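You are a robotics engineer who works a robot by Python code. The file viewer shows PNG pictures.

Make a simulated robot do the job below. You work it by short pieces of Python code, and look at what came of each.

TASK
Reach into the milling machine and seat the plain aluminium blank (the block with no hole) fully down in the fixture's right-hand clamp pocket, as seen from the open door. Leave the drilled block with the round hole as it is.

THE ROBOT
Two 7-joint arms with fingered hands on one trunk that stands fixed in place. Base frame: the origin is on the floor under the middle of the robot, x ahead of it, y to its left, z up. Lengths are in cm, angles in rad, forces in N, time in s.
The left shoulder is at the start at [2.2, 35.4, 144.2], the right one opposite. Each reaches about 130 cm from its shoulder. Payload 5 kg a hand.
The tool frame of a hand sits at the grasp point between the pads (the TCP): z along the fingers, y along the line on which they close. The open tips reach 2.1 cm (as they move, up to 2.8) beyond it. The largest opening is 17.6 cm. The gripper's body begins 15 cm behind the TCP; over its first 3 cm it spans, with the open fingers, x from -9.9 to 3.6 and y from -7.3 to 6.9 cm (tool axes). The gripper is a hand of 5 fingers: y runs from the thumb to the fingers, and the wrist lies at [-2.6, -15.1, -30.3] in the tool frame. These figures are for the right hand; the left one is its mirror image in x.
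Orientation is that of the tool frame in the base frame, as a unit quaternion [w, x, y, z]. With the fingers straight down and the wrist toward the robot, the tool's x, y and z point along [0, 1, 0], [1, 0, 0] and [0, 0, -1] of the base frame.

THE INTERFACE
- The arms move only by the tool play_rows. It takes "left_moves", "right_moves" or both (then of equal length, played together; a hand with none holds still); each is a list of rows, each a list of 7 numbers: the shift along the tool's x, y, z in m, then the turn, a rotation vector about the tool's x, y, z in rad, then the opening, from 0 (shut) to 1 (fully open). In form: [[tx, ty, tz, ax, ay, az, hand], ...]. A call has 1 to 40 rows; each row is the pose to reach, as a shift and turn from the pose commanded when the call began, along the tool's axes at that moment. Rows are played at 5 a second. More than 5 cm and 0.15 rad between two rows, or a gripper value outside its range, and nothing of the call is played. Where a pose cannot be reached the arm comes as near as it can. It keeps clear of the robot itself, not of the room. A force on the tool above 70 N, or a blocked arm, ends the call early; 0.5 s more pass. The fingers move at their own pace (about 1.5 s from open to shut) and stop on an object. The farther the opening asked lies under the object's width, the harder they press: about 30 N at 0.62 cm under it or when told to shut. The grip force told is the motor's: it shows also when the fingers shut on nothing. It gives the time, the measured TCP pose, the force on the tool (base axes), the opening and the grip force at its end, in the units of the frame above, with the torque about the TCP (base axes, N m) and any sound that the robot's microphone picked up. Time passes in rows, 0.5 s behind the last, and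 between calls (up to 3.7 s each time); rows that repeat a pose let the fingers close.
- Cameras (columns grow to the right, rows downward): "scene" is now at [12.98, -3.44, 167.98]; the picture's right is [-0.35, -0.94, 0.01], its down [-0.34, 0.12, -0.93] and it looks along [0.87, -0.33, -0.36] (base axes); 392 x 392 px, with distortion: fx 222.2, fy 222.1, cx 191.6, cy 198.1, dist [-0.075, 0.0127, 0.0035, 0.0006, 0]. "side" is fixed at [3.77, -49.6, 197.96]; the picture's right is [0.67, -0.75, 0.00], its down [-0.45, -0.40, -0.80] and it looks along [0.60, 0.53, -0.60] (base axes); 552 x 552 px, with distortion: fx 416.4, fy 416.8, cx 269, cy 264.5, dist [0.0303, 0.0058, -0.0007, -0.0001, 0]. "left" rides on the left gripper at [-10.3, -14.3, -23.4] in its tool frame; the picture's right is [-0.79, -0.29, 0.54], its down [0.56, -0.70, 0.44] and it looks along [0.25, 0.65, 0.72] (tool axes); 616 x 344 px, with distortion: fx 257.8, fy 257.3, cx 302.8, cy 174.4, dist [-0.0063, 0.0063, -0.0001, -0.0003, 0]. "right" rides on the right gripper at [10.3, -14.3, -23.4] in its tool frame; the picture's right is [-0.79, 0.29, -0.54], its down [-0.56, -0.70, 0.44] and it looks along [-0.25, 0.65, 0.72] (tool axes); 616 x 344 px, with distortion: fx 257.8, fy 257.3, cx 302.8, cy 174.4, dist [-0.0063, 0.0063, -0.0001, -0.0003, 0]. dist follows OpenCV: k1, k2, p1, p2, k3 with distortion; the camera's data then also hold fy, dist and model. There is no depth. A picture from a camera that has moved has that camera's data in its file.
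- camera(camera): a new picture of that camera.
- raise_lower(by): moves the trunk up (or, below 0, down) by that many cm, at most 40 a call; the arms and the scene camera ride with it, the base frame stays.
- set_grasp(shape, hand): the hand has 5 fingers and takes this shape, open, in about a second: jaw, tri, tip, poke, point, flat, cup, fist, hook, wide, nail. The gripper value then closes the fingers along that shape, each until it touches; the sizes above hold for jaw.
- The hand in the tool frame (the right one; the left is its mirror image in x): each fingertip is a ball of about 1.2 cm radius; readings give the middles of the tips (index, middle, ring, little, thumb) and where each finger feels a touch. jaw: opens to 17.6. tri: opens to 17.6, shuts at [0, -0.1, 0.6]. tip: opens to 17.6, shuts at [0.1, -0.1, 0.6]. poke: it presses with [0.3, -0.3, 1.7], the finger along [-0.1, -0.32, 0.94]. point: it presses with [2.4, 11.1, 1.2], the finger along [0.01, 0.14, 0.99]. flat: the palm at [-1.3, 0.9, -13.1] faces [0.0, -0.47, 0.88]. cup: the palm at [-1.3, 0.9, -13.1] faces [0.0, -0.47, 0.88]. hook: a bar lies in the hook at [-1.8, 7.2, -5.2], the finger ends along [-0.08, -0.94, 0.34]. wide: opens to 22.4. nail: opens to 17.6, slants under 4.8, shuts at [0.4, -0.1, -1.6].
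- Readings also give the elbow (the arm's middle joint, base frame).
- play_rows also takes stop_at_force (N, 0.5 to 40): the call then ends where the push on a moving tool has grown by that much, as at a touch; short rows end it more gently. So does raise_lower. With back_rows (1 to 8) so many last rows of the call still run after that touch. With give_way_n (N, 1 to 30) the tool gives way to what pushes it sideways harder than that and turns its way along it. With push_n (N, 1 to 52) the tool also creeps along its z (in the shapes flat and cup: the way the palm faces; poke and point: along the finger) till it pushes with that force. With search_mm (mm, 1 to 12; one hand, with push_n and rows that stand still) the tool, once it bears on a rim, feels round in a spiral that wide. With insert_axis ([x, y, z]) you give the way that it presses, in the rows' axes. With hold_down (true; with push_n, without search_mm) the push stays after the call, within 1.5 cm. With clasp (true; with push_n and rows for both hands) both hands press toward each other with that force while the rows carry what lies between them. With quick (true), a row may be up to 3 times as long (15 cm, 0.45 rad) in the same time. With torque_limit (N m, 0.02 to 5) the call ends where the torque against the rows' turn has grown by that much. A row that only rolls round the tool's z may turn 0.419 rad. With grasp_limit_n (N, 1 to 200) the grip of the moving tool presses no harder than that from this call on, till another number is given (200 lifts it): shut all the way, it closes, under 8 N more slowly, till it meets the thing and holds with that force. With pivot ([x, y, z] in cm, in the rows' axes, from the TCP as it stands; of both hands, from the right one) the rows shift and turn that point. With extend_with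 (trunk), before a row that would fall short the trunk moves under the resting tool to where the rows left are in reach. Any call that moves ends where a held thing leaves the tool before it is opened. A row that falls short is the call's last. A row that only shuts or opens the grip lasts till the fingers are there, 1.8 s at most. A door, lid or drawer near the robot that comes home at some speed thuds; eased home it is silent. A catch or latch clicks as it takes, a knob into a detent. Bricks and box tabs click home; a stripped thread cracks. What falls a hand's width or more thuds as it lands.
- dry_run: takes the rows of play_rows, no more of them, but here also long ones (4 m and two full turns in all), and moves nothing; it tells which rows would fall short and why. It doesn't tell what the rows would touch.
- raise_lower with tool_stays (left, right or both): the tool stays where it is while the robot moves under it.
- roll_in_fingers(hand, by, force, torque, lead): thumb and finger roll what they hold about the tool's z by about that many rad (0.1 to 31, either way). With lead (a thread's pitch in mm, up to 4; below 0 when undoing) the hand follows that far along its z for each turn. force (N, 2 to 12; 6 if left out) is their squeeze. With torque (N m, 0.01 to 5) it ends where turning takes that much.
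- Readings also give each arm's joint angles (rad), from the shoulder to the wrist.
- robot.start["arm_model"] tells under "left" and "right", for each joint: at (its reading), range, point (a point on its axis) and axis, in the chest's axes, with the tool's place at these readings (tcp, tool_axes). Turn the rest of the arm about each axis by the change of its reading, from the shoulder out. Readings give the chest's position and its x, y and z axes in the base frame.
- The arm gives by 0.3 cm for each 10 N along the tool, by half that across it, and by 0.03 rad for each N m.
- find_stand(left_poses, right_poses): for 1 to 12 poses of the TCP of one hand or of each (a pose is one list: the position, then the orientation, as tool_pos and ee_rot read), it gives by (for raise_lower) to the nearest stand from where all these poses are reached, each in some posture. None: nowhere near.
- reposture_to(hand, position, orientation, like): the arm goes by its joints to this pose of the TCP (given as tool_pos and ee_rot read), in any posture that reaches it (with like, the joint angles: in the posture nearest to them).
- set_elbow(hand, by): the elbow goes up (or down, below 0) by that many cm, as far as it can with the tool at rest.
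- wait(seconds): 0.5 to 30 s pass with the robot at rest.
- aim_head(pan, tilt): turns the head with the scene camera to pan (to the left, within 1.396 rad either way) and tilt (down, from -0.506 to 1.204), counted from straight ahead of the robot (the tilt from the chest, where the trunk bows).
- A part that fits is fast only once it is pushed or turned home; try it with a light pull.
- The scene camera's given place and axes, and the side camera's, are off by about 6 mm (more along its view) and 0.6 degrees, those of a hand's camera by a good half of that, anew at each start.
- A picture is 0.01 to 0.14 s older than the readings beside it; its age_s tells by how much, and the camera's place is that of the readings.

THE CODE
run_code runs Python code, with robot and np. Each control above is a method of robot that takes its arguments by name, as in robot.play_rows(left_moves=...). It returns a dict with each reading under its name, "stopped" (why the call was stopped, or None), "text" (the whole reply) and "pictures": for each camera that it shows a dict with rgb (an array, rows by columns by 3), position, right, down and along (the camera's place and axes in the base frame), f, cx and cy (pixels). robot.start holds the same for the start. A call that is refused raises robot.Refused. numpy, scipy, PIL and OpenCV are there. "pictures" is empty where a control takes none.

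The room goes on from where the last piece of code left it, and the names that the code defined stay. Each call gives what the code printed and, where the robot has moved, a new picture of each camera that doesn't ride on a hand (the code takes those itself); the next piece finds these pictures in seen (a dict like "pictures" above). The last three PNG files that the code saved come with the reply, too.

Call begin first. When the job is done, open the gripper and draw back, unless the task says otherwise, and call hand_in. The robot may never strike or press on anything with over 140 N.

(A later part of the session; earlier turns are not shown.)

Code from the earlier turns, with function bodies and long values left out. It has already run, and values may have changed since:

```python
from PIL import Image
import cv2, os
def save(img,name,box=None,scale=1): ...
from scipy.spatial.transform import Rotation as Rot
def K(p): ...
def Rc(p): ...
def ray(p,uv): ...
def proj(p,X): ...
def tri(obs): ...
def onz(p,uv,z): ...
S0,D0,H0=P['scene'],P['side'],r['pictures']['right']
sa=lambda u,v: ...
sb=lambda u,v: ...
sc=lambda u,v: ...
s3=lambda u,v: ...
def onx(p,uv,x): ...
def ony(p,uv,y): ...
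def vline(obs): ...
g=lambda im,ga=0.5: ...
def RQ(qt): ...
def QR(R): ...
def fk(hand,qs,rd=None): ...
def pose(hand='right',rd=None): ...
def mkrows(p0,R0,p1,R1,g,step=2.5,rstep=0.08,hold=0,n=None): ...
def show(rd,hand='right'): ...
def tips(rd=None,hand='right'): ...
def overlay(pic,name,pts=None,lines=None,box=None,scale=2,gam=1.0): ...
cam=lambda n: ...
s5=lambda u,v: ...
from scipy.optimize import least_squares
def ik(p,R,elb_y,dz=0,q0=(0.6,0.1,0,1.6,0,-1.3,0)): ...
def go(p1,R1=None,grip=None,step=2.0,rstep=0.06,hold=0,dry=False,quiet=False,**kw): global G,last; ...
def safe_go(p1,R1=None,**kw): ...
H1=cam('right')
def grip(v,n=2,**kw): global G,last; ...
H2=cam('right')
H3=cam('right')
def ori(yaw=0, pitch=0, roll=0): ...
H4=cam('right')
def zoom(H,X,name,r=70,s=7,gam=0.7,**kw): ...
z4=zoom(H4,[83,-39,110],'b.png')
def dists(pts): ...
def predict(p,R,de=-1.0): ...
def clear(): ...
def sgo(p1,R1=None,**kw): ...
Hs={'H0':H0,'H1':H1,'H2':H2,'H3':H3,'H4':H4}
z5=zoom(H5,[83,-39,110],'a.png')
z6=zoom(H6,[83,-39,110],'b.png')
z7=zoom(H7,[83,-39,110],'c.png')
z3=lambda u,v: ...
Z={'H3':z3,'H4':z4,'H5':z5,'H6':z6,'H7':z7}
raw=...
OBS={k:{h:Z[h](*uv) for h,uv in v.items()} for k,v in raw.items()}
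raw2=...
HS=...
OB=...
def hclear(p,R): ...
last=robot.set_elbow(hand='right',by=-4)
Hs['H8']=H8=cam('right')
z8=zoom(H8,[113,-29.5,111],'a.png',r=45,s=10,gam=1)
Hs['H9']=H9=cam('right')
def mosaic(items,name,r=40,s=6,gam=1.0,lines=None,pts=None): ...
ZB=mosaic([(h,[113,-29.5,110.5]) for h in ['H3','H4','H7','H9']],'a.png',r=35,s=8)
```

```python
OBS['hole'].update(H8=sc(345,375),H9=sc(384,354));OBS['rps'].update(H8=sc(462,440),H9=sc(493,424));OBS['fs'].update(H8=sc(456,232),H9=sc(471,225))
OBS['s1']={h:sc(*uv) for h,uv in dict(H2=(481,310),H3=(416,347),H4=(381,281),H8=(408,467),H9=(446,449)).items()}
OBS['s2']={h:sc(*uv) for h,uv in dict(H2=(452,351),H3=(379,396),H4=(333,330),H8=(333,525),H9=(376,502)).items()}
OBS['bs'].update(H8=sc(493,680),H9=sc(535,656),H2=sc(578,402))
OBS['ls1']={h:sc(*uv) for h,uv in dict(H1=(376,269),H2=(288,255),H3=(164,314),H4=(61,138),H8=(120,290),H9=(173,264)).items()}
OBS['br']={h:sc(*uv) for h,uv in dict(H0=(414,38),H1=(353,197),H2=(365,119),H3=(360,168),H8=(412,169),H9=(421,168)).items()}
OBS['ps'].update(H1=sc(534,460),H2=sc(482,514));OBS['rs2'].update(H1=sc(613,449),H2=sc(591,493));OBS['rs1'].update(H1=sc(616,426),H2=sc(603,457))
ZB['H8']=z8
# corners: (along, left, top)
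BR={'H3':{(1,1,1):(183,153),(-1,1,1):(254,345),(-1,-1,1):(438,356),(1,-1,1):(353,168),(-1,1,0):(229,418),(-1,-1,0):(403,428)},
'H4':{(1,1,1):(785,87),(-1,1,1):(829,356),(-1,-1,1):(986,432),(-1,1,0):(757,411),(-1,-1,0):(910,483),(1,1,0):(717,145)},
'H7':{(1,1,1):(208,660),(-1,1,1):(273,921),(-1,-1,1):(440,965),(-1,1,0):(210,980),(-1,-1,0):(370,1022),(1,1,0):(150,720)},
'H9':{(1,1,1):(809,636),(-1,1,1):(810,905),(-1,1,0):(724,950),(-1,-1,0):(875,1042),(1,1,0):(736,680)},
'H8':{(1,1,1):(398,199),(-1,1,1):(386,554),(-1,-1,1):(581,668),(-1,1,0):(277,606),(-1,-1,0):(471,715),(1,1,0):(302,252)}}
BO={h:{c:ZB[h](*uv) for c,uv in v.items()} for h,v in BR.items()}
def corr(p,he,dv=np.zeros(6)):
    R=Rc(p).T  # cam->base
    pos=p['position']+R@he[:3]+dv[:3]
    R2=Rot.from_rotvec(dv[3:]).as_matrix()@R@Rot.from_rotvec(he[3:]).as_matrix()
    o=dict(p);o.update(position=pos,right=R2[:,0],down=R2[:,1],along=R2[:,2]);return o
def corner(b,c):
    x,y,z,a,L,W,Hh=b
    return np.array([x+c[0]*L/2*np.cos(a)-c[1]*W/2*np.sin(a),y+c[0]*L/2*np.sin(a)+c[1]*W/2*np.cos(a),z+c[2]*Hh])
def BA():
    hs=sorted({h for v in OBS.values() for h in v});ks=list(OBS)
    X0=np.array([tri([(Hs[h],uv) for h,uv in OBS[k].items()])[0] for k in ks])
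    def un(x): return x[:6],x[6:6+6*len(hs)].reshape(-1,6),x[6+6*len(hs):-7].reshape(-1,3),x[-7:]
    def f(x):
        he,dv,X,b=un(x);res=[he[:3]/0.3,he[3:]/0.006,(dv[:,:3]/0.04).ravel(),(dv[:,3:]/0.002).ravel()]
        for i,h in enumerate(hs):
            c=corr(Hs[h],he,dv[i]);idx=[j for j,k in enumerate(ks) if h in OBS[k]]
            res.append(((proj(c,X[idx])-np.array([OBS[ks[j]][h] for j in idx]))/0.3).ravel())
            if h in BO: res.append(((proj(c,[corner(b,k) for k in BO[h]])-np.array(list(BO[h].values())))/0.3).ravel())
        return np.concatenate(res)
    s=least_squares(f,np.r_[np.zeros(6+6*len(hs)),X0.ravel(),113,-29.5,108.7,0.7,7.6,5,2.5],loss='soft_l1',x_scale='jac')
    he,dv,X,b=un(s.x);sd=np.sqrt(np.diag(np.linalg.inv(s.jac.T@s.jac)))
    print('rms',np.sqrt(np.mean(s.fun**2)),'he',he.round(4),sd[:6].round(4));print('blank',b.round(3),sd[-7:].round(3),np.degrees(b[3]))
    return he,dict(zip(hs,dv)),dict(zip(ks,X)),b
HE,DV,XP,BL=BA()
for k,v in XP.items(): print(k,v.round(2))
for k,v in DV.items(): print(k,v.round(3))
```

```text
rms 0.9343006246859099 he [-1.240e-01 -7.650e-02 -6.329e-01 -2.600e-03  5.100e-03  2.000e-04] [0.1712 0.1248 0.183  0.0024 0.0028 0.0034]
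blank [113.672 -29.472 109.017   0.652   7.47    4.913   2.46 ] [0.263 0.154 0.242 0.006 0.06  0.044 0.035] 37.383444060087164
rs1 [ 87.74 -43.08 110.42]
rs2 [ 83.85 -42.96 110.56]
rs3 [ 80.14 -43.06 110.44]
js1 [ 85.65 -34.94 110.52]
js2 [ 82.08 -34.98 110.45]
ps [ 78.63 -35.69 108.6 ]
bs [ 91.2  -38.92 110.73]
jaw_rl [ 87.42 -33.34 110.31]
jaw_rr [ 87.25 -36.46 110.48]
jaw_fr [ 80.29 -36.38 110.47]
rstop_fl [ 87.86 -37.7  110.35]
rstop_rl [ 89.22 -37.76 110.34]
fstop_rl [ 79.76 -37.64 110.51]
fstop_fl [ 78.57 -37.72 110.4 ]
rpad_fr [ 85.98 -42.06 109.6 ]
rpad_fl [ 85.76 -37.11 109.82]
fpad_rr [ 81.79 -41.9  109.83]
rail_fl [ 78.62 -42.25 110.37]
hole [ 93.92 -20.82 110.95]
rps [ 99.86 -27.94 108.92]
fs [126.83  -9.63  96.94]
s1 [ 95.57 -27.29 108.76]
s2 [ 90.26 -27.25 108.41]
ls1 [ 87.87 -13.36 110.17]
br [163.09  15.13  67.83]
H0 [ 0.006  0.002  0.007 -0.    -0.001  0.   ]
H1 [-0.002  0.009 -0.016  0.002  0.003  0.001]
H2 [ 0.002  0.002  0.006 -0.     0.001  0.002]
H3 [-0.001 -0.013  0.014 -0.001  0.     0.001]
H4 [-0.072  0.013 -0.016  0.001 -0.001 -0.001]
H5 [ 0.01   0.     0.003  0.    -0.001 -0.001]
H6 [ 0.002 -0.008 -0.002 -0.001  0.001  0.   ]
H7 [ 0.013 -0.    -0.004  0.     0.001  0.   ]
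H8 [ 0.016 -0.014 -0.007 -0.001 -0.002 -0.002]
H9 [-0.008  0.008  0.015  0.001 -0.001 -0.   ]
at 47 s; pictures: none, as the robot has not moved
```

```python
p0,R0=pose('right',robot.start)
for uv in [(838,608),(880,583),(1010,552),(1020,520),(1060,490),(1105,485),(1100,440),(1130,395),(1165,378)]:
    print(uv,[(R0.T@(ony(S0,s3(*uv),y)-p0)).round(1).tolist() for y in (-44,-47.8,-52)])
OB=np.vstack([np.linspace([104,-29,139.5],[105.5,-43,138],10),[[105,-32.7,136]],np.linspace([104,-29,141],[104,-38,170],10),np.linspace([105.5,-43,138],[105.5,-50,170],10),np.linspace([105.5,-43,138],[140,-43,138],10),np.linspace([104,-29,139],[140,-29,139],10),[[118,-20.5,135.5],[116.5,-23,138]],np.linspace([107,-26,149],[107,0,149],10)])
for pitch in (0,5,10):
  for roll in (10,20,30,40):
    R=ori(37.4,pitch,roll); p=np.array([113.67,-29.47,110.7])-R@[0,0,0.6]
    pr=predict(p,R,3)
    print(pitch,roll,hclear(p,R),hclear(p+[0,0,2.5],R),hclear(p+[-4,0,3],R),pr[0],pr[1],pr[2],pr[3],pr[4])
```

```text
(838, 608) [[1.2, 7.1, -14.9], [-2.6, 11.0, -12.8], [-6.8, 15.4, -10.6]]
(880, 583) [[1.2, 2.9, -18.6], [-2.6, 6.4, -17.0], [-6.8, 10.4, -15.1]]
(1010, 552) [[1.2, -7.5, -24.3], [-2.6, -4.9, -23.2], [-6.8, -2.0, -21.9]]
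(1020, 520) [[1.2, -7.7, -26.5], [-2.6, -5.1, -25.6], [-6.8, -2.2, -24.5]]
(1060, 490) [[1.2, -9.8, -28.9], [-2.6, -7.4, -28.2], [-6.8, -4.7, -27.4]]
(1105, 485) [[1.2, -12.3, -29.7], [-2.6, -10.1, -29.1], [-6.8, -7.7, -28.4]]
(1100, 440) [[1.2, -11.4, -32.1], [-2.6, -9.1, -31.7], [-6.8, -6.7, -31.3]]
(1130, 395) [[1.2, -12.4, -34.7], [-2.6, -10.3, -34.6], [-6.8, -7.9, -34.4]]
(1165, 378) [[1.2, -13.9, -35.7], [-2.6, -11.9, -35.7], [-6.8, -9.7, -35.6]]
0 10 -3.1 -4.4 -3.5 {'jamb': 16.6, 'sill': 53.8, 'mag': 0.4, 'head': 14.5, 'hose': 25.7} [ 1.43  0.13 -1.57  0.24  1.82 -0.79 -0.71] [ 52. -38. 149.] [ 97. -36. 143.] 0.44
0 20 -1.2 -2.2 -0.5 {'jamb': 12.8, 'sill': 51.0, 'mag': 2.2, 'head': 13.9, 'hose': 22.6} [ 1.36  0.23 -1.33  0.56  1.21 -0.78 -0.41] [ 51. -43. 147.] [ 95. -32. 142.] 0.0
0 30 1.8 0.6 2.4 {'jamb': 12.8, 'sill': 44.2, 'mag': 4.9, 'head': 16.0, 'hose': 18.0} [ 1.17  0.22 -0.91  0.77  0.59 -0.89 -0.34] [ 49. -43. 139.] [ 92. -28. 140.] 0.0
0 40 5.9 4.1 5.6 {'jamb': 12.9, 'sill': 40.9, 'mag': 8.2, 'head': 19.3, 'hose': 13.4} [ 1.1   0.21 -0.91  0.89  0.33 -0.9  -0.24] [ 47. -43. 136.] [ 89. -24. 137.] 0.0
5 10 -1.4 -2.7 -1.8 {'jamb': 12.6, 'sill': 52.9, 'mag': 1.1, 'head': 16.6, 'hose': 27.9} [ 1.42  0.22 -1.57  0.4   1.84 -0.71 -0.69] [ 51. -43. 149.] [ 97. -38. 142.] 0.0
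5 20 0.1 -2.1 0.3 {'jamb': 12.8, 'sill': 43.5, 'mag': 3.8, 'head': 16.5, 'hose': 23.7} [ 1.14  0.2  -0.68  0.7   0.74 -0.89 -0.55] [ 48. -43. 138.] [ 93. -34. 141.] 0.0
5 30 2.8 1.0 3.4 {'jamb': 13.1, 'sill': 39.9, 'mag': 6.5, 'head': 18.0, 'hose': 19.3} [ 1.05  0.2  -0.65  0.87  0.47 -0.88 -0.47] [ 46. -43. 134.] [ 91. -30. 139.] 0.0
5 40 6.1 4.5 6.2 {'jamb': 13.4, 'sill': 37.1, 'mag': 9.4, 'head': 20.9, 'hose': 15.1} [ 0.99  0.2  -0.69  0.97  0.26 -0.86 -0.38] [ 45. -43. 131.] [ 88. -27. 136.] 0.0
10 10 0.6 -1.4 0.1 {'jamb': 12.6, 'sill': 43.9, 'mag': 2.8, 'head': 19.0, 'hose': 28.9} [ 1.16  0.2  -0.55  0.58  0.94 -0.88 -0.73] [ 49. -43. 139.] [ 95. -40. 140.] 0.0
10 20 1.1 -1.2 1.5 {'jamb': 13.0, 'sill': 39.8, 'mag': 5.4, 'head': 18.9, 'hose': 25.1} [ 1.05  0.19 -0.48  0.8   0.66 -0.88 -0.65] [ 46. -43. 134.] [ 92. -36. 139.] 0.0
10 30 3.3 1.4 3.4 {'jamb': 13.3, 'sill': 36.9, 'mag': 8.1, 'head': 20.1, 'hose': 21.0} [ 0.97  0.19 -0.5   0.94  0.46 -0.85 -0.59] [ 45. -43. 131.] [ 89. -32. 138.] 0.0
10 40 6.3 4.6 5.5 {'jamb': 13.8, 'sill': 34.4, 'mag': 10.9, 'head': 22.5, 'hose': 17.2} [ 0.91  0.2  -0.55  1.03  0.26 -0.8  -0.52] [ 43. -43. 128.] [ 86. -29. 135.] 0.0
at 47 s; pictures: none, as the robot has not moved
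```

```python
YAW=float(np.degrees(BL[3]));RG=ori(YAW,1.5,38)
def hgo(p1,R1=None,minc=2.0,**kw):
    p0,R0=pose();R1=R0 if R1 is None else R1
    rv=Rot.from_matrix(R0.T@R1).as_rotvec()
    hc=min(hclear(p0+(np.array(p1)-p0)*t,R0@Rot.from_rotvec(rv*t).as_matrix()) for t in np.linspace(0.1,1,10))
    print('hand clearance',hc)
    if hc<minc: print('NOT MOVED');return None
    pr=predict(np.array(p1,float),R1)
    if pr[0]['jamb']<9.5 or pr[0]['hose']<10:
        print('NOT MOVED',pr);return None
    rr=safe_go(p1,R1,**kw)
    if rr: clear()
    return rr
last=robot.set_elbow(hand='right',by=-4);clear()
if hgo((100,-33,117.5),RG):
    last=robot.set_grasp(shape='tip',hand='right');grip(0.62,3)
    last=robot.set_elbow(hand='right',by=-3);clear()
    show(last);print(last['right_fingertips'])
Hs['H10']=H10=cam('right')
def boxlines(b):
    L=[]
    for z in (0,1): L.append([corner(b,c+(z,)) for c in [(1,1),(1,-1),(-1,-1),(-1,1),(1,1)]])
    for c in [(1,1),(1,-1),(-1,-1),(-1,1)]: L.append([corner(b,c+(0,)),corner(b,c+(1,))])
    return L
overlay(corr(H10,HE),'c.png',pts=tips(),lines=boxlines(BL))
```

```text
{'jamb': 16.5, 'sill': 28.5, 'mag': 22.0, 'head': 29.3, 'hose': 22.4} elbow [ 36. -41. 120.] wrist [ 75. -35. 145.]
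hand clearance 1.2
NOT MOVED
at 48 s; pictures: scene, side, c.png
```

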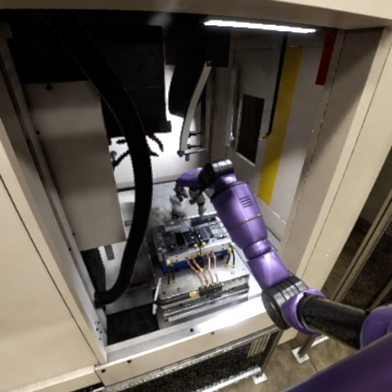

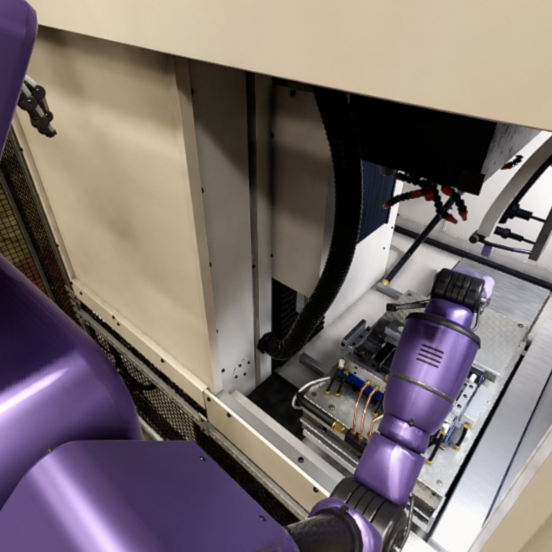

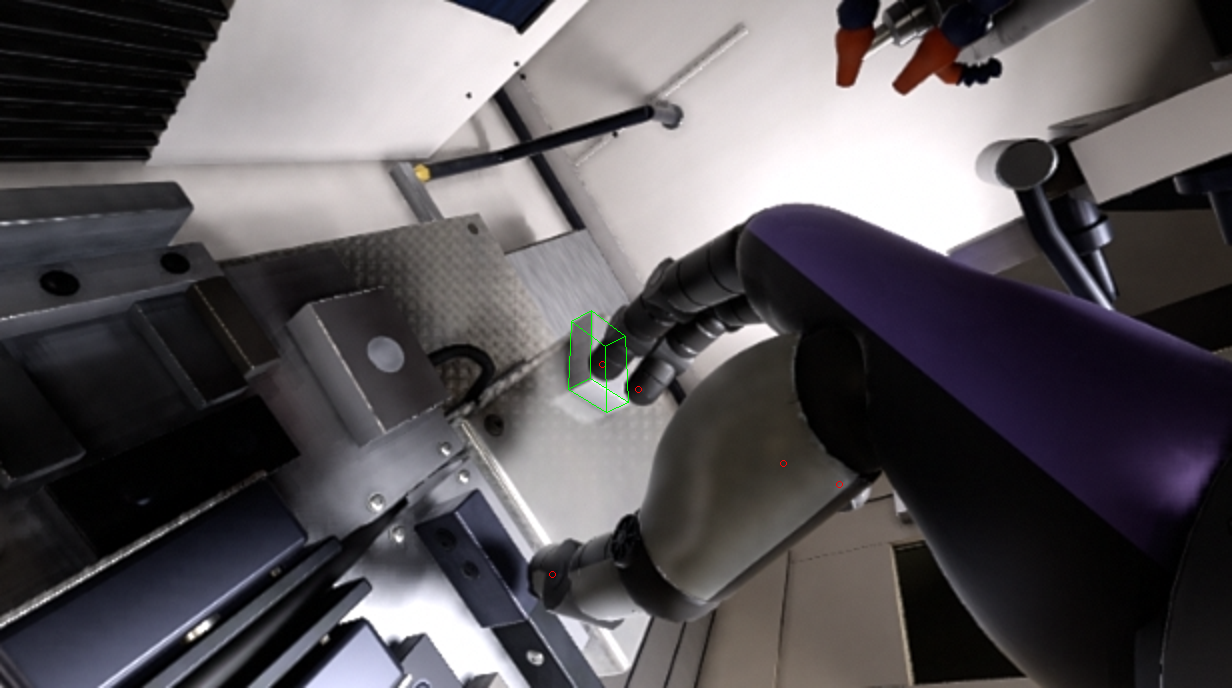

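```python
HC={h:corr(Hs[h],HE,DV.get(h,np.zeros(6))) for h in Hs}
T=lambda **d:tri([(HC[h],Z[h](*uv)) for h,uv in d.items()])
print('rear block',T(H4=(665,8),H5=(610,105),H6=(478,72)))
print('pin',T(H3=(808,185),H4=(840,200),H5=(756,300),H6=(662,183),H7=(822,132)))
print('cyl',T(H5=(195,475),H6=(255,675),H4=(60,595)))
print('bar end',T(H3=(885,175),H4=(905,222),H5=(808,325),H6=(712,185),H7=(888,148)))
print('rear block TL',tri([(HC['H4'],sc(415,307)),(HC['H8'],sc(436,511)),(HC['H9'],sc(476,489)),(HC['H3'],sc(436,357))]))
for p in [(95,-35,117),(97,-34,116.5),(99,-34,116),(101,-34,115),(104,-33,115),(107,-32,114.5),(110,-31,114.5),(113.5,-29.2,114.5),(113.5,-29.2,111)]:
    print(p,hclear(p,RG))
```

```text
rear block (array([ 90.73, -36.24, 112.57]), [[-0.2, -0.2], [0.2, 0.1], [-0.0, 0.1]])
pin (array([ 91.05, -42.35, 111.35]), [[-0.3, -0.2], [0.4, -0.2], [-0.0, 0.4], [-0.1, 0.0], [0.1, -0.0]])
cyl (array([ 77.49, -33.01, 112.13]), [[0.0, -0.3], [-0.5, -0.1], [0.5, 0.8]])
bar end (array([ 91.68, -43.94, 111.49]), [[-0.7, 1.9], [0.2, -0.7], [0.1, 0.2], [0.4, -0.5], [0.2, -0.9]])
rear block TL (array([ 93.3 , -29.62, 111.72]), [[0.3, -0.2], [-0.2, 0.1], [-0.1, -0.1], [0.0, 0.1]])
(95, -35, 117) 5.0
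(97, -34, 116.5) 4.5
(99, -34, 116) 4.1
(101, -34, 115) 4.8
(104, -33, 115) 3.7
(107, -32, 114.5) 3.8
(110, -31, 114.5) 4.1
(113.5, -29.2, 114.5) 2.8
(113.5, -29.2, 111) 5.4
at 48 s; pictures: none, as the robot has not moved
```

```python
if hgo((94.5,-34,117.3),ori(20,10,15),quiet=True) and hgo((95,-35,117),RG,quiet=True):
    last=robot.set_grasp(shape='tip',hand='right');grip(0.62,3)
    last=robot.set_elbow(hand='right',by=-3);clear()
    show(last);print(last['right_fingertips'])
    hgo((99,-34.5,116),RG,quiet=True) and hgo((104,-34,115),RG)
Hs['H10']=H10=cam('right')
overlay(corr(H10,HE),'c.png',pts=tips()[[0,4]],lines=boxlines(BL))
```

```text
hand clearance 2.4
    {'jamb': 12.2, 'sill': 29.1, 'mag': 24.8, 'head': 32.1, 'hose': 23.9} elbow [ 35. -46. 120.] wrist [ 72. -36. 146.]
hand clearance 3.3
    {'jamb': 10.8, 'sill': 30.1, 'mag': 26.0, 'head': 32.9, 'hose': 19.8} elbow [ 34. -50. 121.] wrist [ 71. -32. 143.]
    {'jamb': 15.2, 'sill': 28.2, 'mag': 26.1, 'head': 32.9, 'hose': 19.8} elbow [ 34. -44. 118.] wrist [ 71. -32. 143.]
stopped: None | t 56.6
   tool_pos [95.08, -34.97, 116.77];   ee_rot [0.298, 0.415, 0.85, -0.132];   force [-0.3, 0.1, -0.5];   ft_torque [0.02, 0.03, 0.02];   finger_gap 11.05;   grasp_force 0.0;   joint angles [0.623, 0.202, -0.278, 1.674, 0.106, -1.332, -0.592];   elbow [33.5, -44.51, 118.57];  chest [2.13, -0.0, 156.32] [0.9999, 0.0, -0.0154]
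[[0.1, 6.55, 0.7], [-1.56, -0.62, -8.26], [-4.28, -1.26, -9.67], [-6.44, -1.41, -10.83], [0.03, -6.81, 0.59]]
hand clearance 3.8
    {'jamb': 14.2, 'sill': 29.4, 'mag': 21.9, 'head': 29.0, 'hose': 18.9} elbow [ 36. -45. 121.] wrist [ 75. -31. 143.]
hand clearance 3.2
stopped: None | t 58.6
   tool_pos [103.85, -33.88, 115.27];   ee_rot [0.297, 0.416, 0.849, -0.135];   force [-0.6, 1.1, 0.4];   ft_torque [0.0, -0.02, 0.0];   finger_gap 11.05;   grasp_force 0.1;   joint angles [0.789, 0.22, -0.408, 1.377, 0.152, -1.173, -0.517];   elbow [39.31, -45.15, 124.22];  chest [2.25, 0.01, 156.16] [0.9999, 0.0, -0.0156]
   ["right joints allow a turn about the tool's z of: [2.094, -1.222]"]
    {'jamb': 13.3, 'sill': 31.2, 'mag': 17.1, 'head': 24.9, 'hose': 18.4} elbow [ 39. -45. 124.] wrist [ 80. -30. 142.]
at 59 s; pictures: scene, side, c.png
```

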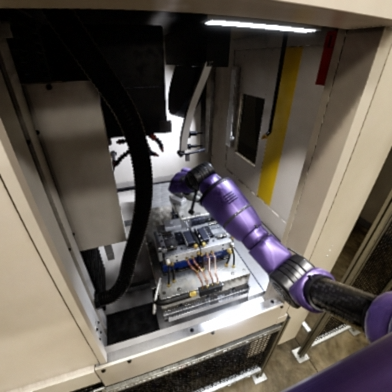

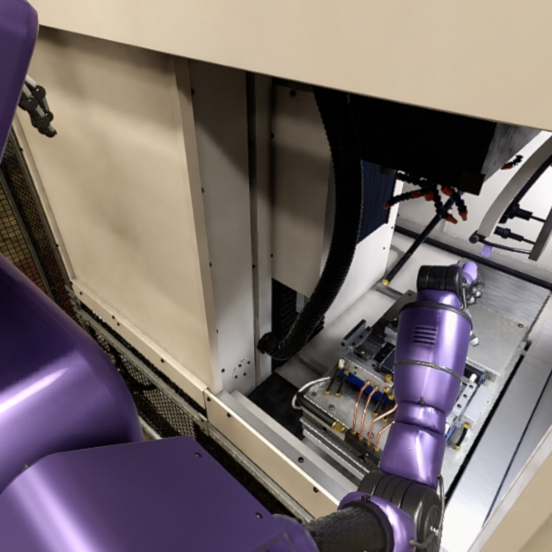

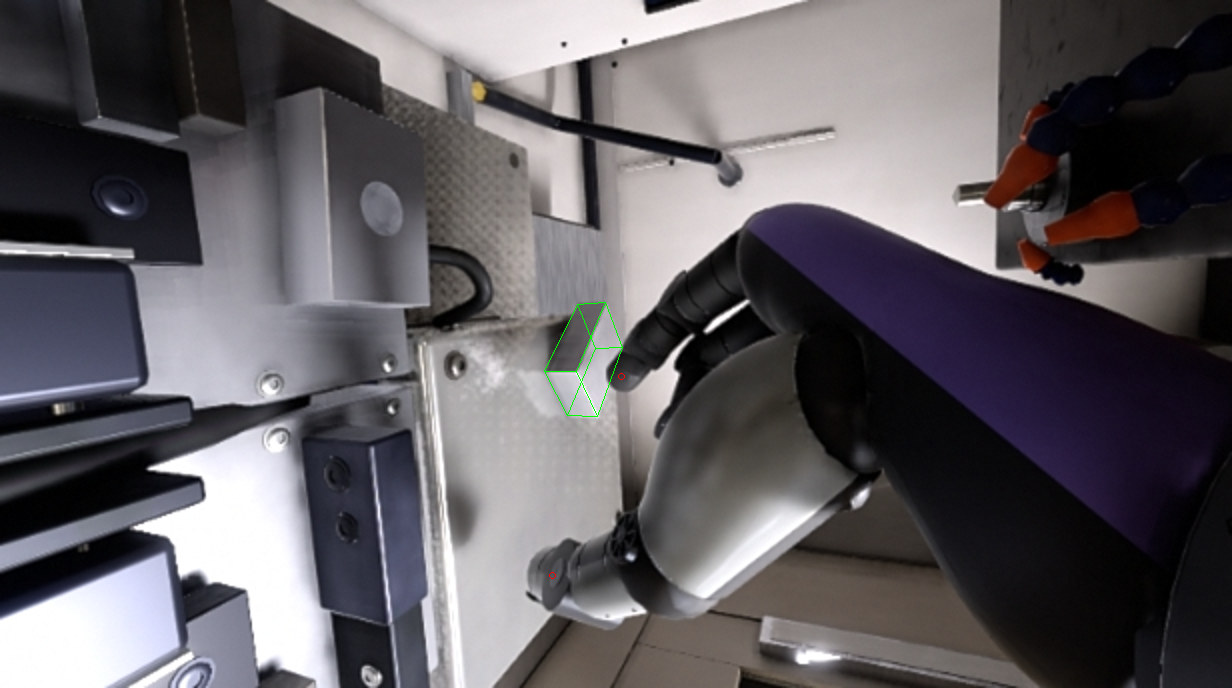

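```python
last=robot.set_elbow(hand='right',by=-3);clear()
PG=np.array([BL[0],BL[1],BL[2]+1.7])-RG@[0.05,-0.12,0.64]
print(PG)
hgo((109,-32,114.6),RG,quiet=True,step=1.5)
last=robot.set_elbow(hand='right',by=-2);clear()
hgo(PG+[0,0,3.2],RG,step=1.2,hold=1)
Hs['H11']=H11=cam('right')
overlay(corr(H11,HE),'c.png',pts=tips()[[0,4]],lines=boxlines(BL))
z11=zoom(corr(H11,HE),[113,-29.5,111],'a.png',r=70,s=7,gam=1,pts=tips()[[0,4]],lines=boxlines(BL))
```

```text
{'jamb': 22.3, 'sill': 28.9, 'mag': 17.2, 'head': 25.1, 'hose': 18.7} elbow [ 38. -35. 121.] wrist [ 79. -31. 141.]
[113.53729354 -29.12650713 111.2547481 ]
hand clearance 2.9
    {'jamb': 17.1, 'sill': 33.4, 'mag': 11.8, 'head': 20.3, 'hose': 16.8} elbow [ 42. -40. 127.] wrist [ 85. -29. 141.]
    {'jamb': 19.5, 'sill': 32.3, 'mag': 11.8, 'head': 20.6, 'hose': 16.9} elbow [ 42. -37. 126.] wrist [ 85. -29. 141.]
hand clearance 2.9
stopped: None | t 64.7
   tool_pos [113.71, -29.02, 114.47];   ee_rot [0.296, 0.415, 0.85, -0.134];   force [0.7, -0.3, -0.1];   ft_torque [0.0, 0.02, -0.02];   finger_gap 11.05;   grasp_force 0.0;   joint angles [0.97, 0.024, -0.305, 0.939, 0.038, -0.983, -0.611];   elbow [44.97, -35.6, 130.87];  chest [2.33, 0.09, 156.09] [0.9999, 0.0, -0.0155]
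   ["right joints allow a turn about the tool's z of: [1.396, -0.524]"]
    {'jamb': 20.9, 'sill': 36.8, 'mag': 7.3, 'head': 16.7, 'hose': 14.5} elbow [ 45. -35. 131.] wrist [ 89. -26. 141.]
a.png (199, 160, 339, 300) 7
at 65 s; pictures: scene, side, c.png, a.png
```

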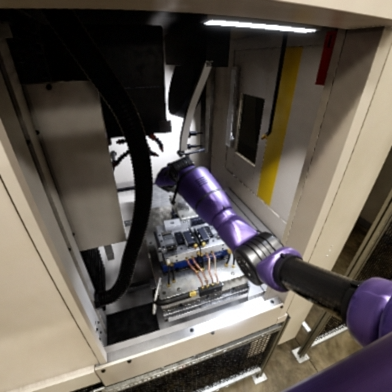

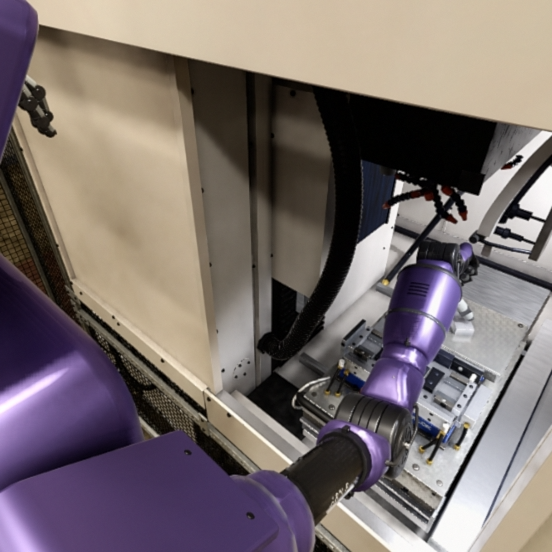

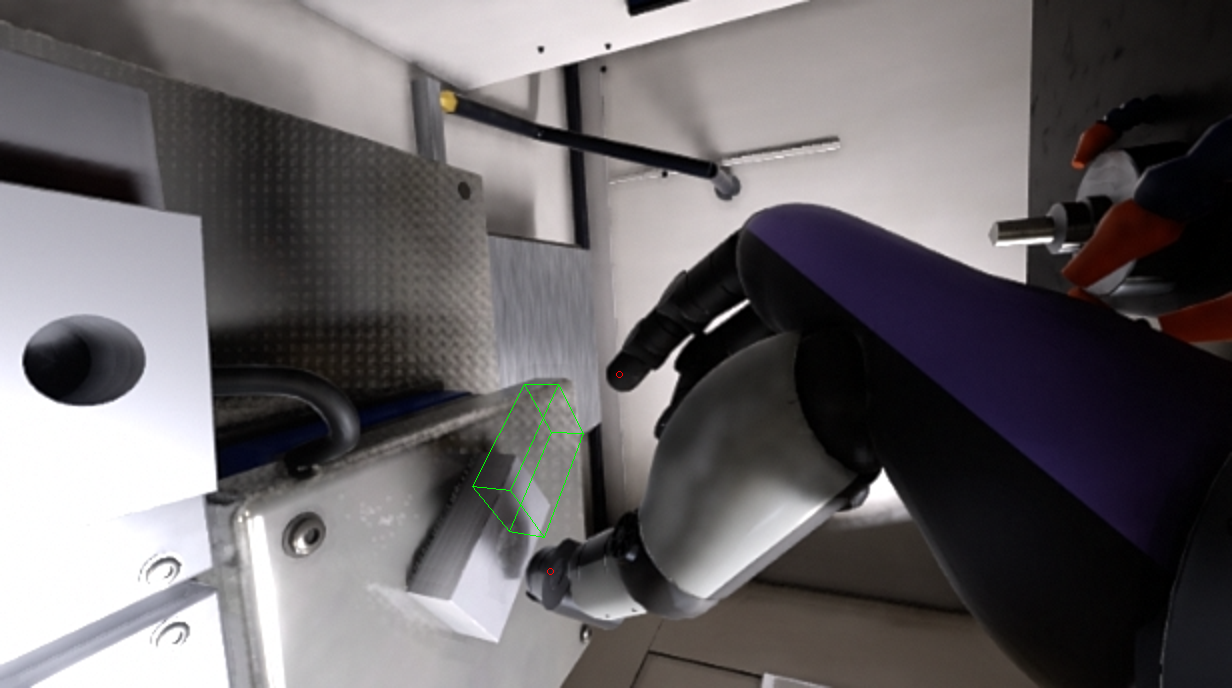

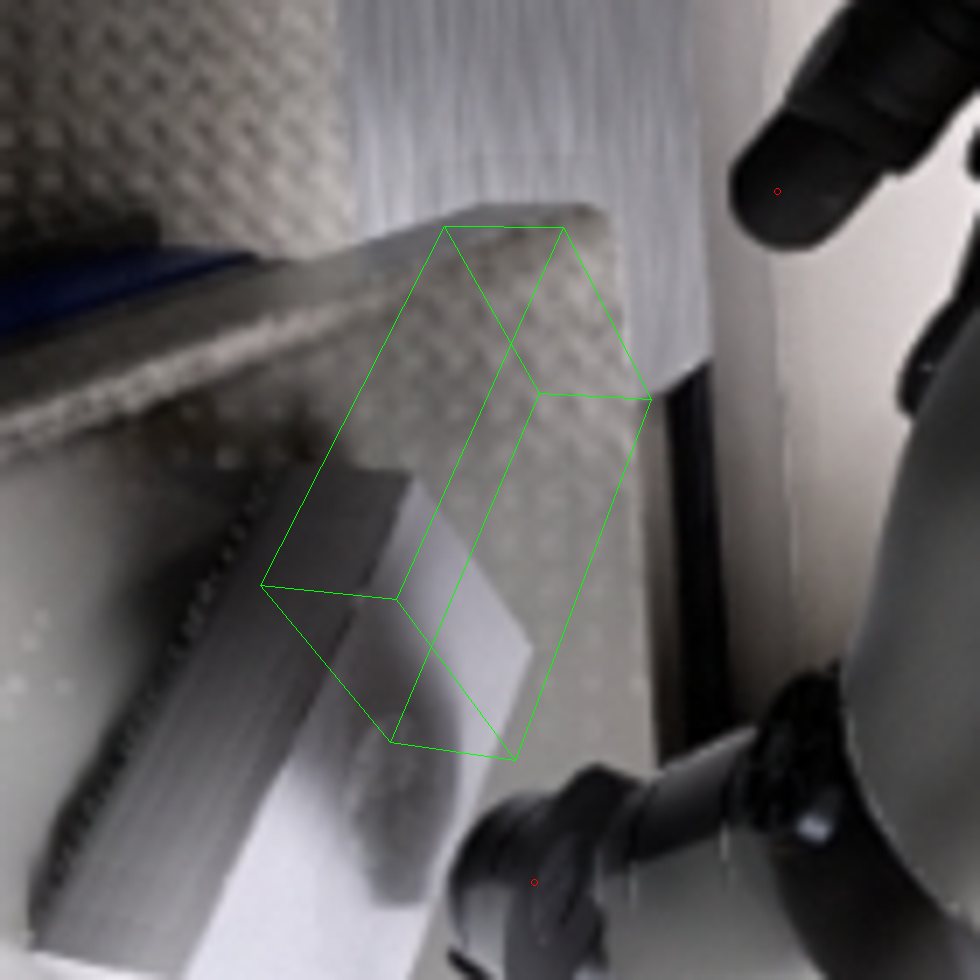

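```python
print(last['text'])
Hs['H12']=H12=cam('right')
overlay(corr(H12,HE),'c.png',pts=np.array([XP[k] for k in ['hole','rps','fs','s1','br']]),lines=boxlines(BL))
overlay(cam('side'),'a.png',lines=boxlines(BL),box=(400,230,540,370),scale=7,pts=tips()[[0,4]])
overlay(cam('scene'),'b.png',lines=boxlines(BL),box=(130,140,240,250),scale=8,pts=tips()[[0,4]])
for uv in [(514,455),(551,505),(497,642),(451,601)]: print(onz(corr(H11,HE),sc(*uv),111.47).round(2))
```

```text
time_s: 64.7
left_tool_pos: [29.96, 48.72, 166.95]
left_ee_rot: [-0.002, 0.708, 0.706, 0.001]
left_force: [0.9, -0.8, -0.2]
left_ft_torque: [-0.01, 0.0, -0.02]
left_finger_gap: 17.56
left_grasp_force: 0.1
left_shape: jaw
left_fingertips: [[-1.09, 9.98, 0.57], [1.84, 9.93, 0.7], [4.74, 10.16, 0.03], [7.49, 9.75, -3.22], [0.04, -10.15, 0.4]]
left_joint angles: [0.904, 1.97, 0.258, 2.318, 2.203, -1.655, 0.773]
left_elbow: [-11.77, 81.0, 171.32]
right_tool_pos: [113.71, -29.02, 114.47]
right_ee_rot: [0.296, 0.415, 0.85, -0.134]
right_force: [0.7, -0.3, -0.1]
right_ft_torque: [0.0, 0.02, -0.02]
right_finger_gap: 11.05
right_grasp_force: 0.0
right_shape: tip
right_fingertips: [[0.1, 6.55, 0.7], [-1.56, -0.62, -8.26], [-4.28, -1.26, -9.67], [-6.44, -1.41, -10.83], [0.03, -6.81, 0.59]]
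right_joint angles: [0.97, 0.024, -0.305, 0.939, 0.038, -0.983, -0.611]
right_elbow: [44.97, -35.6, 130.87]
right joints allow a turn about the tool's z of: [1.396, -0.524]
trunk travel left (down, up): [-72.0, 8.1]
chest position: [2.33, 0.09, 156.09]
chest axes: [[0.9999, 0.0, -0.0155], [0.0, 1.0, -0.0001], [0.0155, 0.0001, 0.9999]]
head pan, tilt: [-0.328, 0.55]
[109.77 -28.04 111.47]
[113.16 -32.15 111.47]
[107.01 -36.7  111.47]
[104.12 -32.83 111.47]
at 65 s; pictures: c.png, a.png, b.png
```

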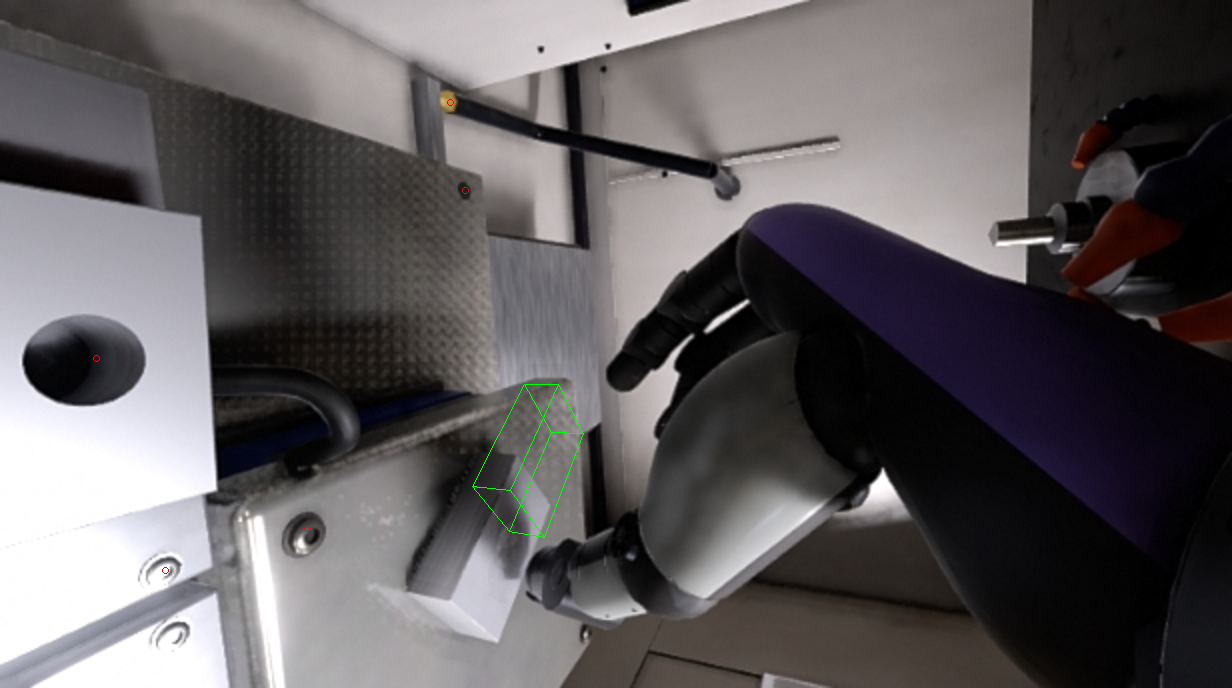

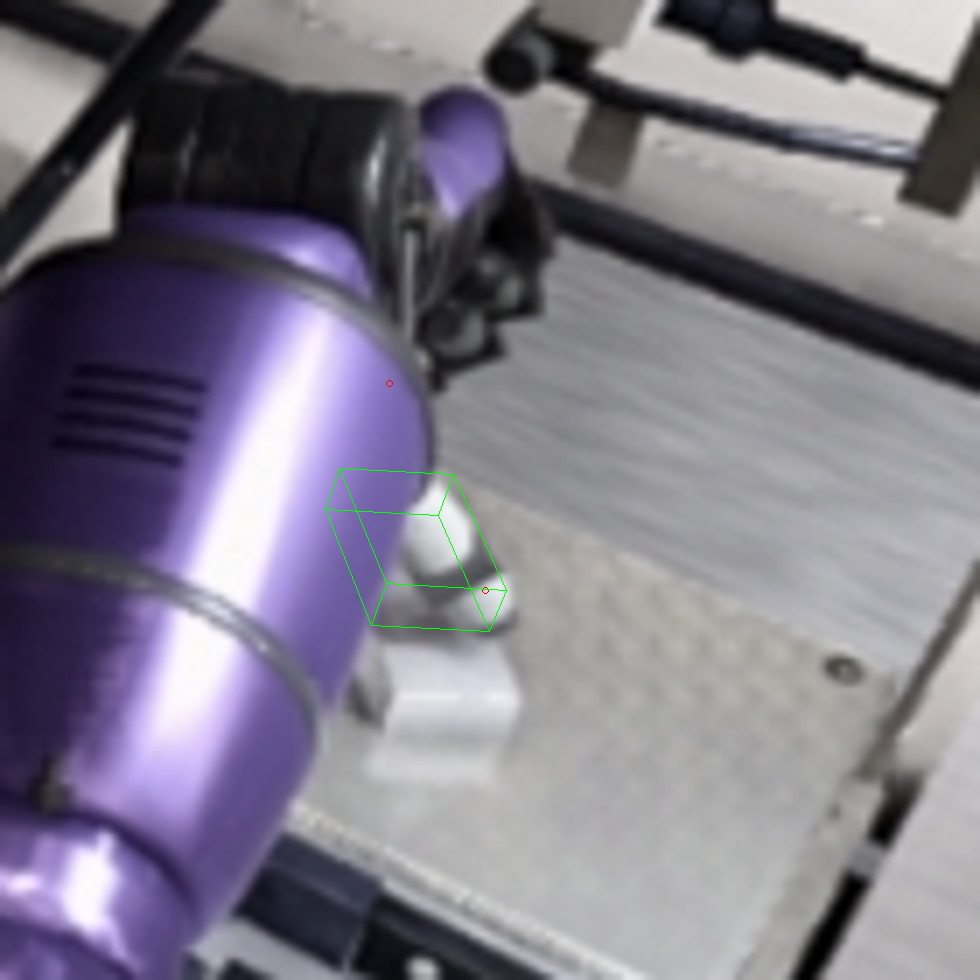

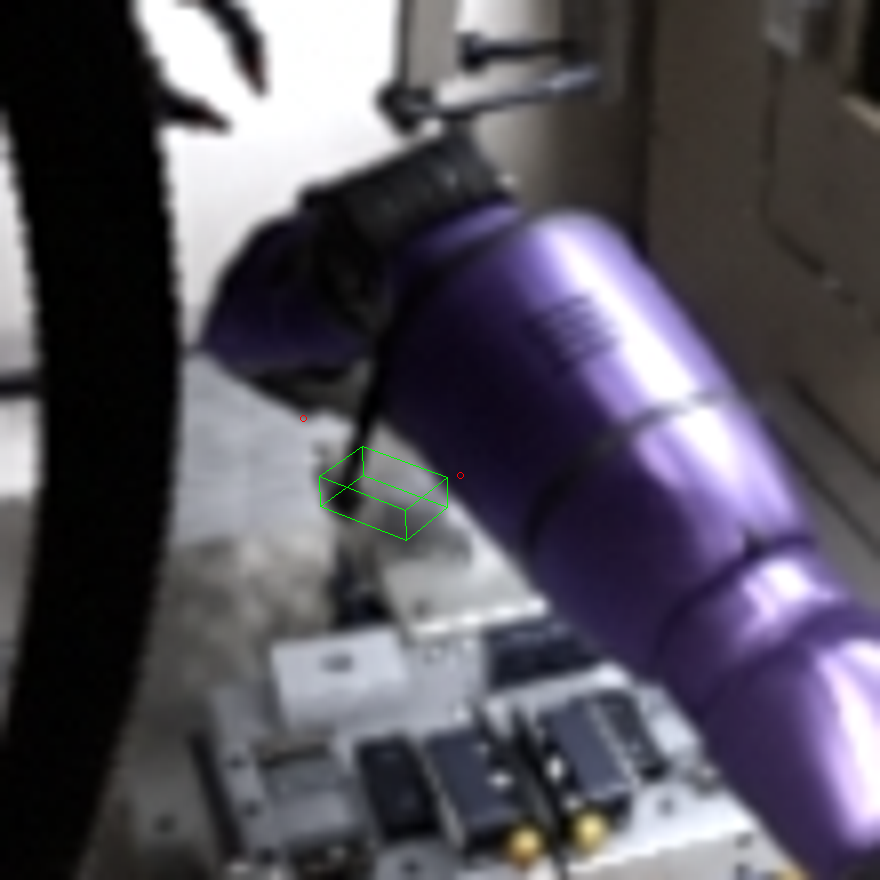

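```python
B2=BL.copy();B2[:2]=[108.5,-32.4]
PG=np.array([B2[0],B2[1],B2[2]+1.7])-RG@[0.05,-0.12,0.64]
hgo(PG+[0,0,3.3],RG,step=1.2,hold=1)
Hs['H13']=H13=cam('right')
last=robot.wait(seconds=2)
Hs['H14']=H14=cam('right')
ZB2=mosaic([('H12',[108.5,-32.4,110.2]),('H14',[108.5,-32.4,110.2])],'a.png',r=55,s=7)
overlay(corr(H14,HE),'c.png',pts=np.array([XP[k] for k in ['hole','rps','fs','s1','s2','br']]),lines=boxlines(B2))
print(np.abs(H13['rgb'].astype(float)-H14['rgb']).mean())
```

```text
hand clearance 2.9
stopped: None | t 66.6
   tool_pos [108.27, -32.24, 114.65];   ee_rot [0.298, 0.417, 0.848, -0.133];   force [0.8, 0.6, -0.5];   ft_torque [-0.02, 0.03, -0.05];   finger_gap 11.05;   grasp_force 0.0;   joint angles [0.859, 0.154, -0.394, 1.206, 0.122, -1.093, -0.539];   elbow [41.61, -41.46, 126.34];  chest [2.36, 0.12, 156.08] [0.9999, 0.0, -0.0157]
   ["right joints allow a turn about the tool's z of: [1.745, -0.873]"]
    {'jamb': 15.6, 'sill': 32.8, 'mag': 12.7, 'head': 21.2, 'hose': 16.8} elbow [ 42. -42. 126.] wrist [ 84. -29. 141.]
t.png (186, 217, 296, 327) 7
t.png (210, 172, 320, 282) 7
2.3617644467935164
at 69 s; pictures: scene, side, a.png, c.png
```

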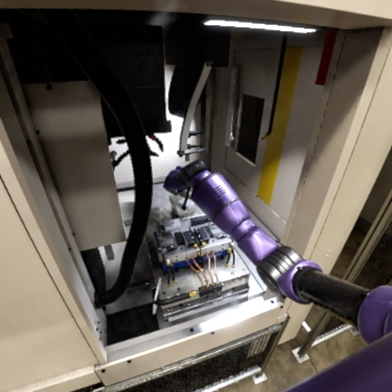

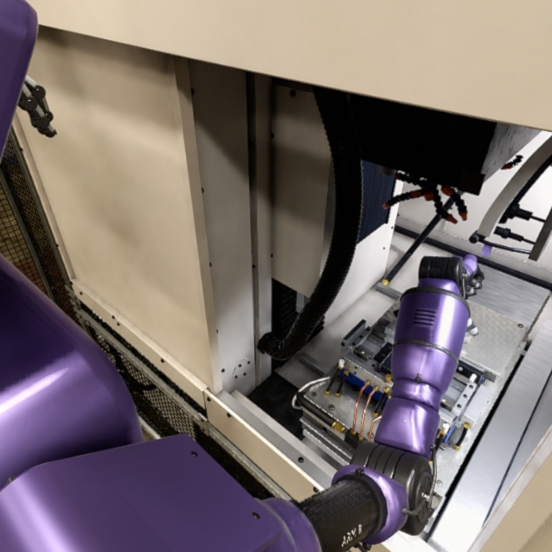

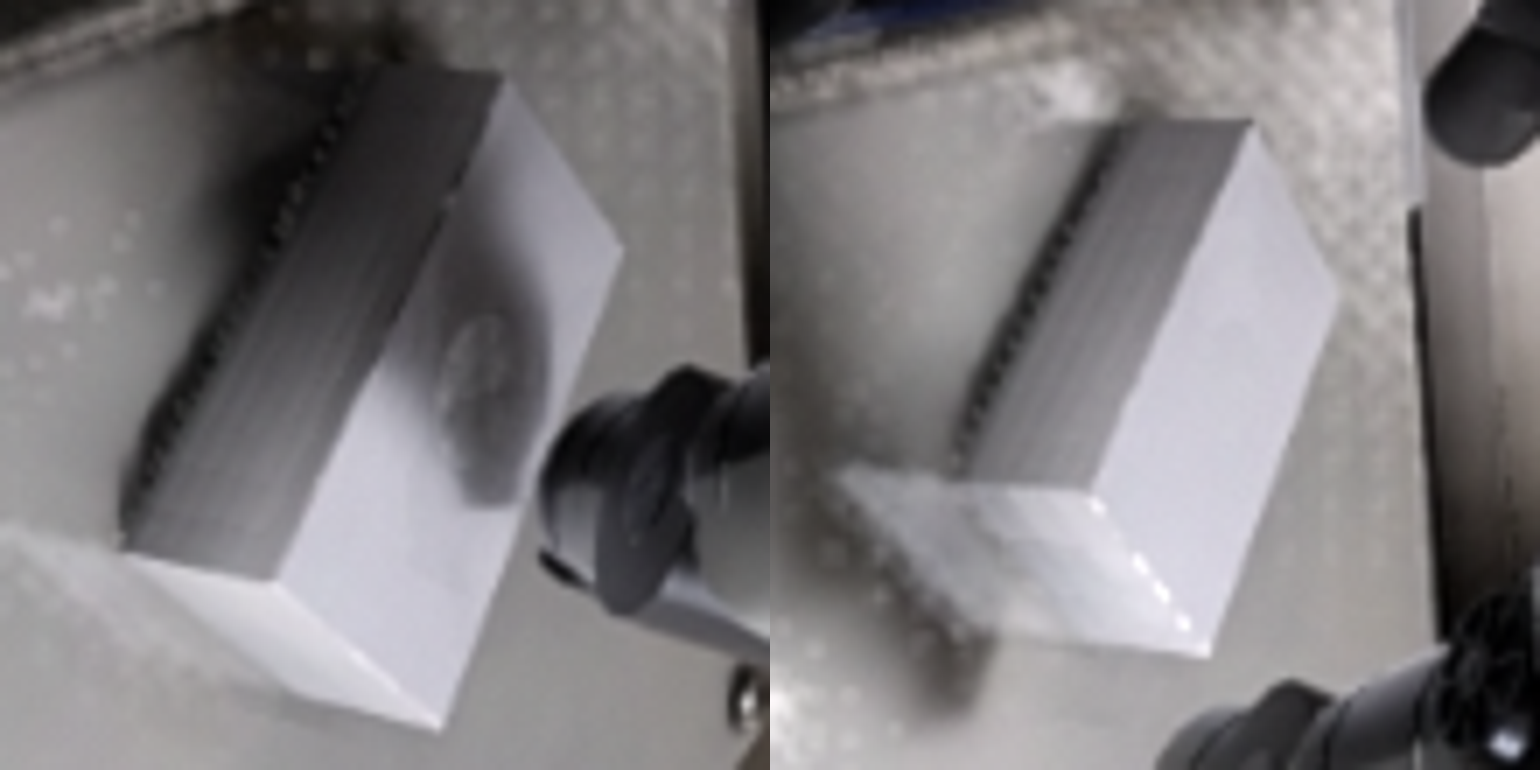

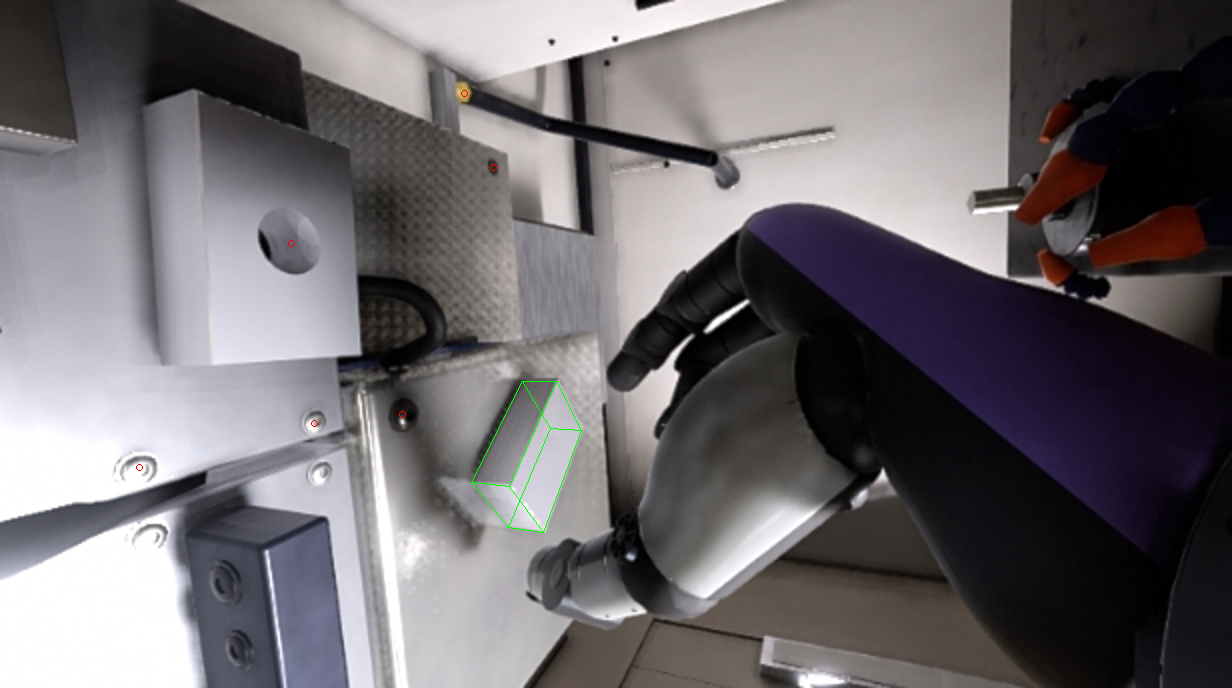

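```python
for h,d in {'H10':dict(hole=(381,208),rps=(456,366),fs=(514,160),s1=(389,365),s2=(270,384),br=(479,92),js1=(192,677),bs=(371,676)),
 'H12':dict(hole=(87,360),rps=(307,535),fs=(463,190),s1=(161,571),br=(448,101)),
 'H14':dict(hole=(290,241),rps=(404,414),fs=(493,167),s1=(315,423),s2=(137,469),br=(463,93))}.items():
    for k,uv in d.items(): OBS[k][h]=sc(*uv)
BR2={'H12':{(1,1,1):(502,74),(1,-1,1):(625,250),(-1,-1,1):(440,731),(-1,1,1):(275,583),(-1,1,0):(128,550),(-1,-1,0):(290,692),(1,1,0):(372,68)},
'H14':{(1,1,1):(1252,119),(1,-1,1):(1340,293),(-1,-1,1):(1208,657),(-1,1,1):(1092,492),(-1,1,0):(958,480),(1,1,0):(1132,121)}}
BO2={h:{c:ZB2[h](*uv) for c,uv in v.items()} for h,v in BR2.items()}
def BA():
    hs=sorted({h for v in OBS.values() for h in v});ks=list(OBS)
    X0=np.array([tri([(Hs[h],uv) for h,uv in OBS[k].items()])[0] for k in ks])
    def un(x): return x[:6],x[6:6+6*len(hs)].reshape(-1,6),x[6+6*len(hs):-10].reshape(-1,3),x[-10:-3],np.r_[x[-3:-1],x[-8],x[-1],x[-6:-3]]
    def f(x):
        he,dv,X,b,b2=un(x);res=[he[:3]/0.3,he[3:]/0.006,(dv[:,:3]/0.04).ravel(),(dv[:,3:]/0.002).ravel()]
        for i,h in enumerate(hs):
            c=corr(Hs[h],he,dv[i]);idx=[j for j,k in enumerate(ks) if h in OBS[k]]
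            res.append(((proj(c,X[idx])-np.array([OBS[ks[j]][h] for j in idx]))/0.35).ravel())
            for bo,bb in ((BO,b),(BO2,b2)):
                if h in bo: res.append(((proj(c,[corner(bb,k) for k in bo[h]])-np.array(list(bo[h].values())))/0.3).ravel())
        return np.concatenate(res)
    s=least_squares(f,np.r_[np.zeros(6+6*len(hs)),X0.ravel(),BL,108.5,-32.4,0.65],loss='soft_l1',x_scale='jac')
    he,dv,X,b,b2=un(s.x);sd=np.sqrt(np.diag(np.linalg.inv(s.jac.T@s.jac)))
    print('rms',np.sqrt(np.mean(s.fun**2)),'he',he.round(4),sd[:6].round(4));print('blank',b.round(3),b2.round(3),sd[-10:].round(3),np.degrees(b2[3]))
    return he,dict(zip(hs,dv)),dict(zip(ks,X)),b,b2
HE,DV,XP,BL,B2=BA()
for k,v in XP.items(): print(k,v.round(2))
for k in ['H10','H12','H14']: print(k,DV[k].round(3))
```

```text
rms 0.9132309866547241 he [-2.105e-01  4.000e-03 -6.756e-01 -2.000e-03  7.400e-03  6.000e-04] [0.1121 0.0841 0.1791 0.0019 0.0021 0.003 ]
blank [113.235 -29.468 109.298   0.652   7.416   4.873   2.431] [108.161 -32.249 109.298   0.654   7.416   4.873   2.431] [0.212 0.102 0.184 0.005 0.045 0.035 0.028 0.21  0.112 0.005] 37.47218243184525
rs1 [ 87.62 -43.03 110.51]
rs2 [ 83.74 -42.92 110.63]
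rs3 [ 80.05 -43.02 110.49]
js1 [ 85.59 -34.92 110.5 ]
js2 [ 81.99 -34.95 110.51]
ps [ 78.55 -35.67 108.66]
bs [ 91.03 -38.87 110.87]
jaw_rl [ 87.3  -33.32 110.39]
jaw_rr [ 87.14 -36.44 110.55]
jaw_fr [ 80.2  -36.35 110.51]
rstop_fl [ 87.72 -37.66 110.45]
rstop_rl [ 89.09 -37.73 110.43]
fstop_rl [ 79.67 -37.61 110.56]
fstop_fl [ 78.49 -37.7  110.45]
rpad_fr [ 85.86 -42.02 109.69]
rpad_fl [ 85.65 -37.08 109.89]
fpad_rr [ 81.68 -41.86 109.89]
rail_fl [ 78.54 -42.21 110.42]
hole [ 93.65 -20.87 111.16]
rps [ 99.49 -27.96 109.28]
fs [126.19  -9.85  97.39]
s1 [ 95.44 -27.3  108.83]
s2 [ 90.   -27.27 108.7 ]
ls1 [ 87.71 -13.46 110.31]
br [161.34  14.34  69.23]
H10 [ 0.037  0.004  0.011 -0.     0.001  0.001]
H12 [ 0.025  0.007 -0.026  0.001 -0.002 -0.001]
H14 [-0.025 -0.014 -0.004  0.    -0.001 -0.001]
at 69 s; pictures: none, as the robot has not moved
```

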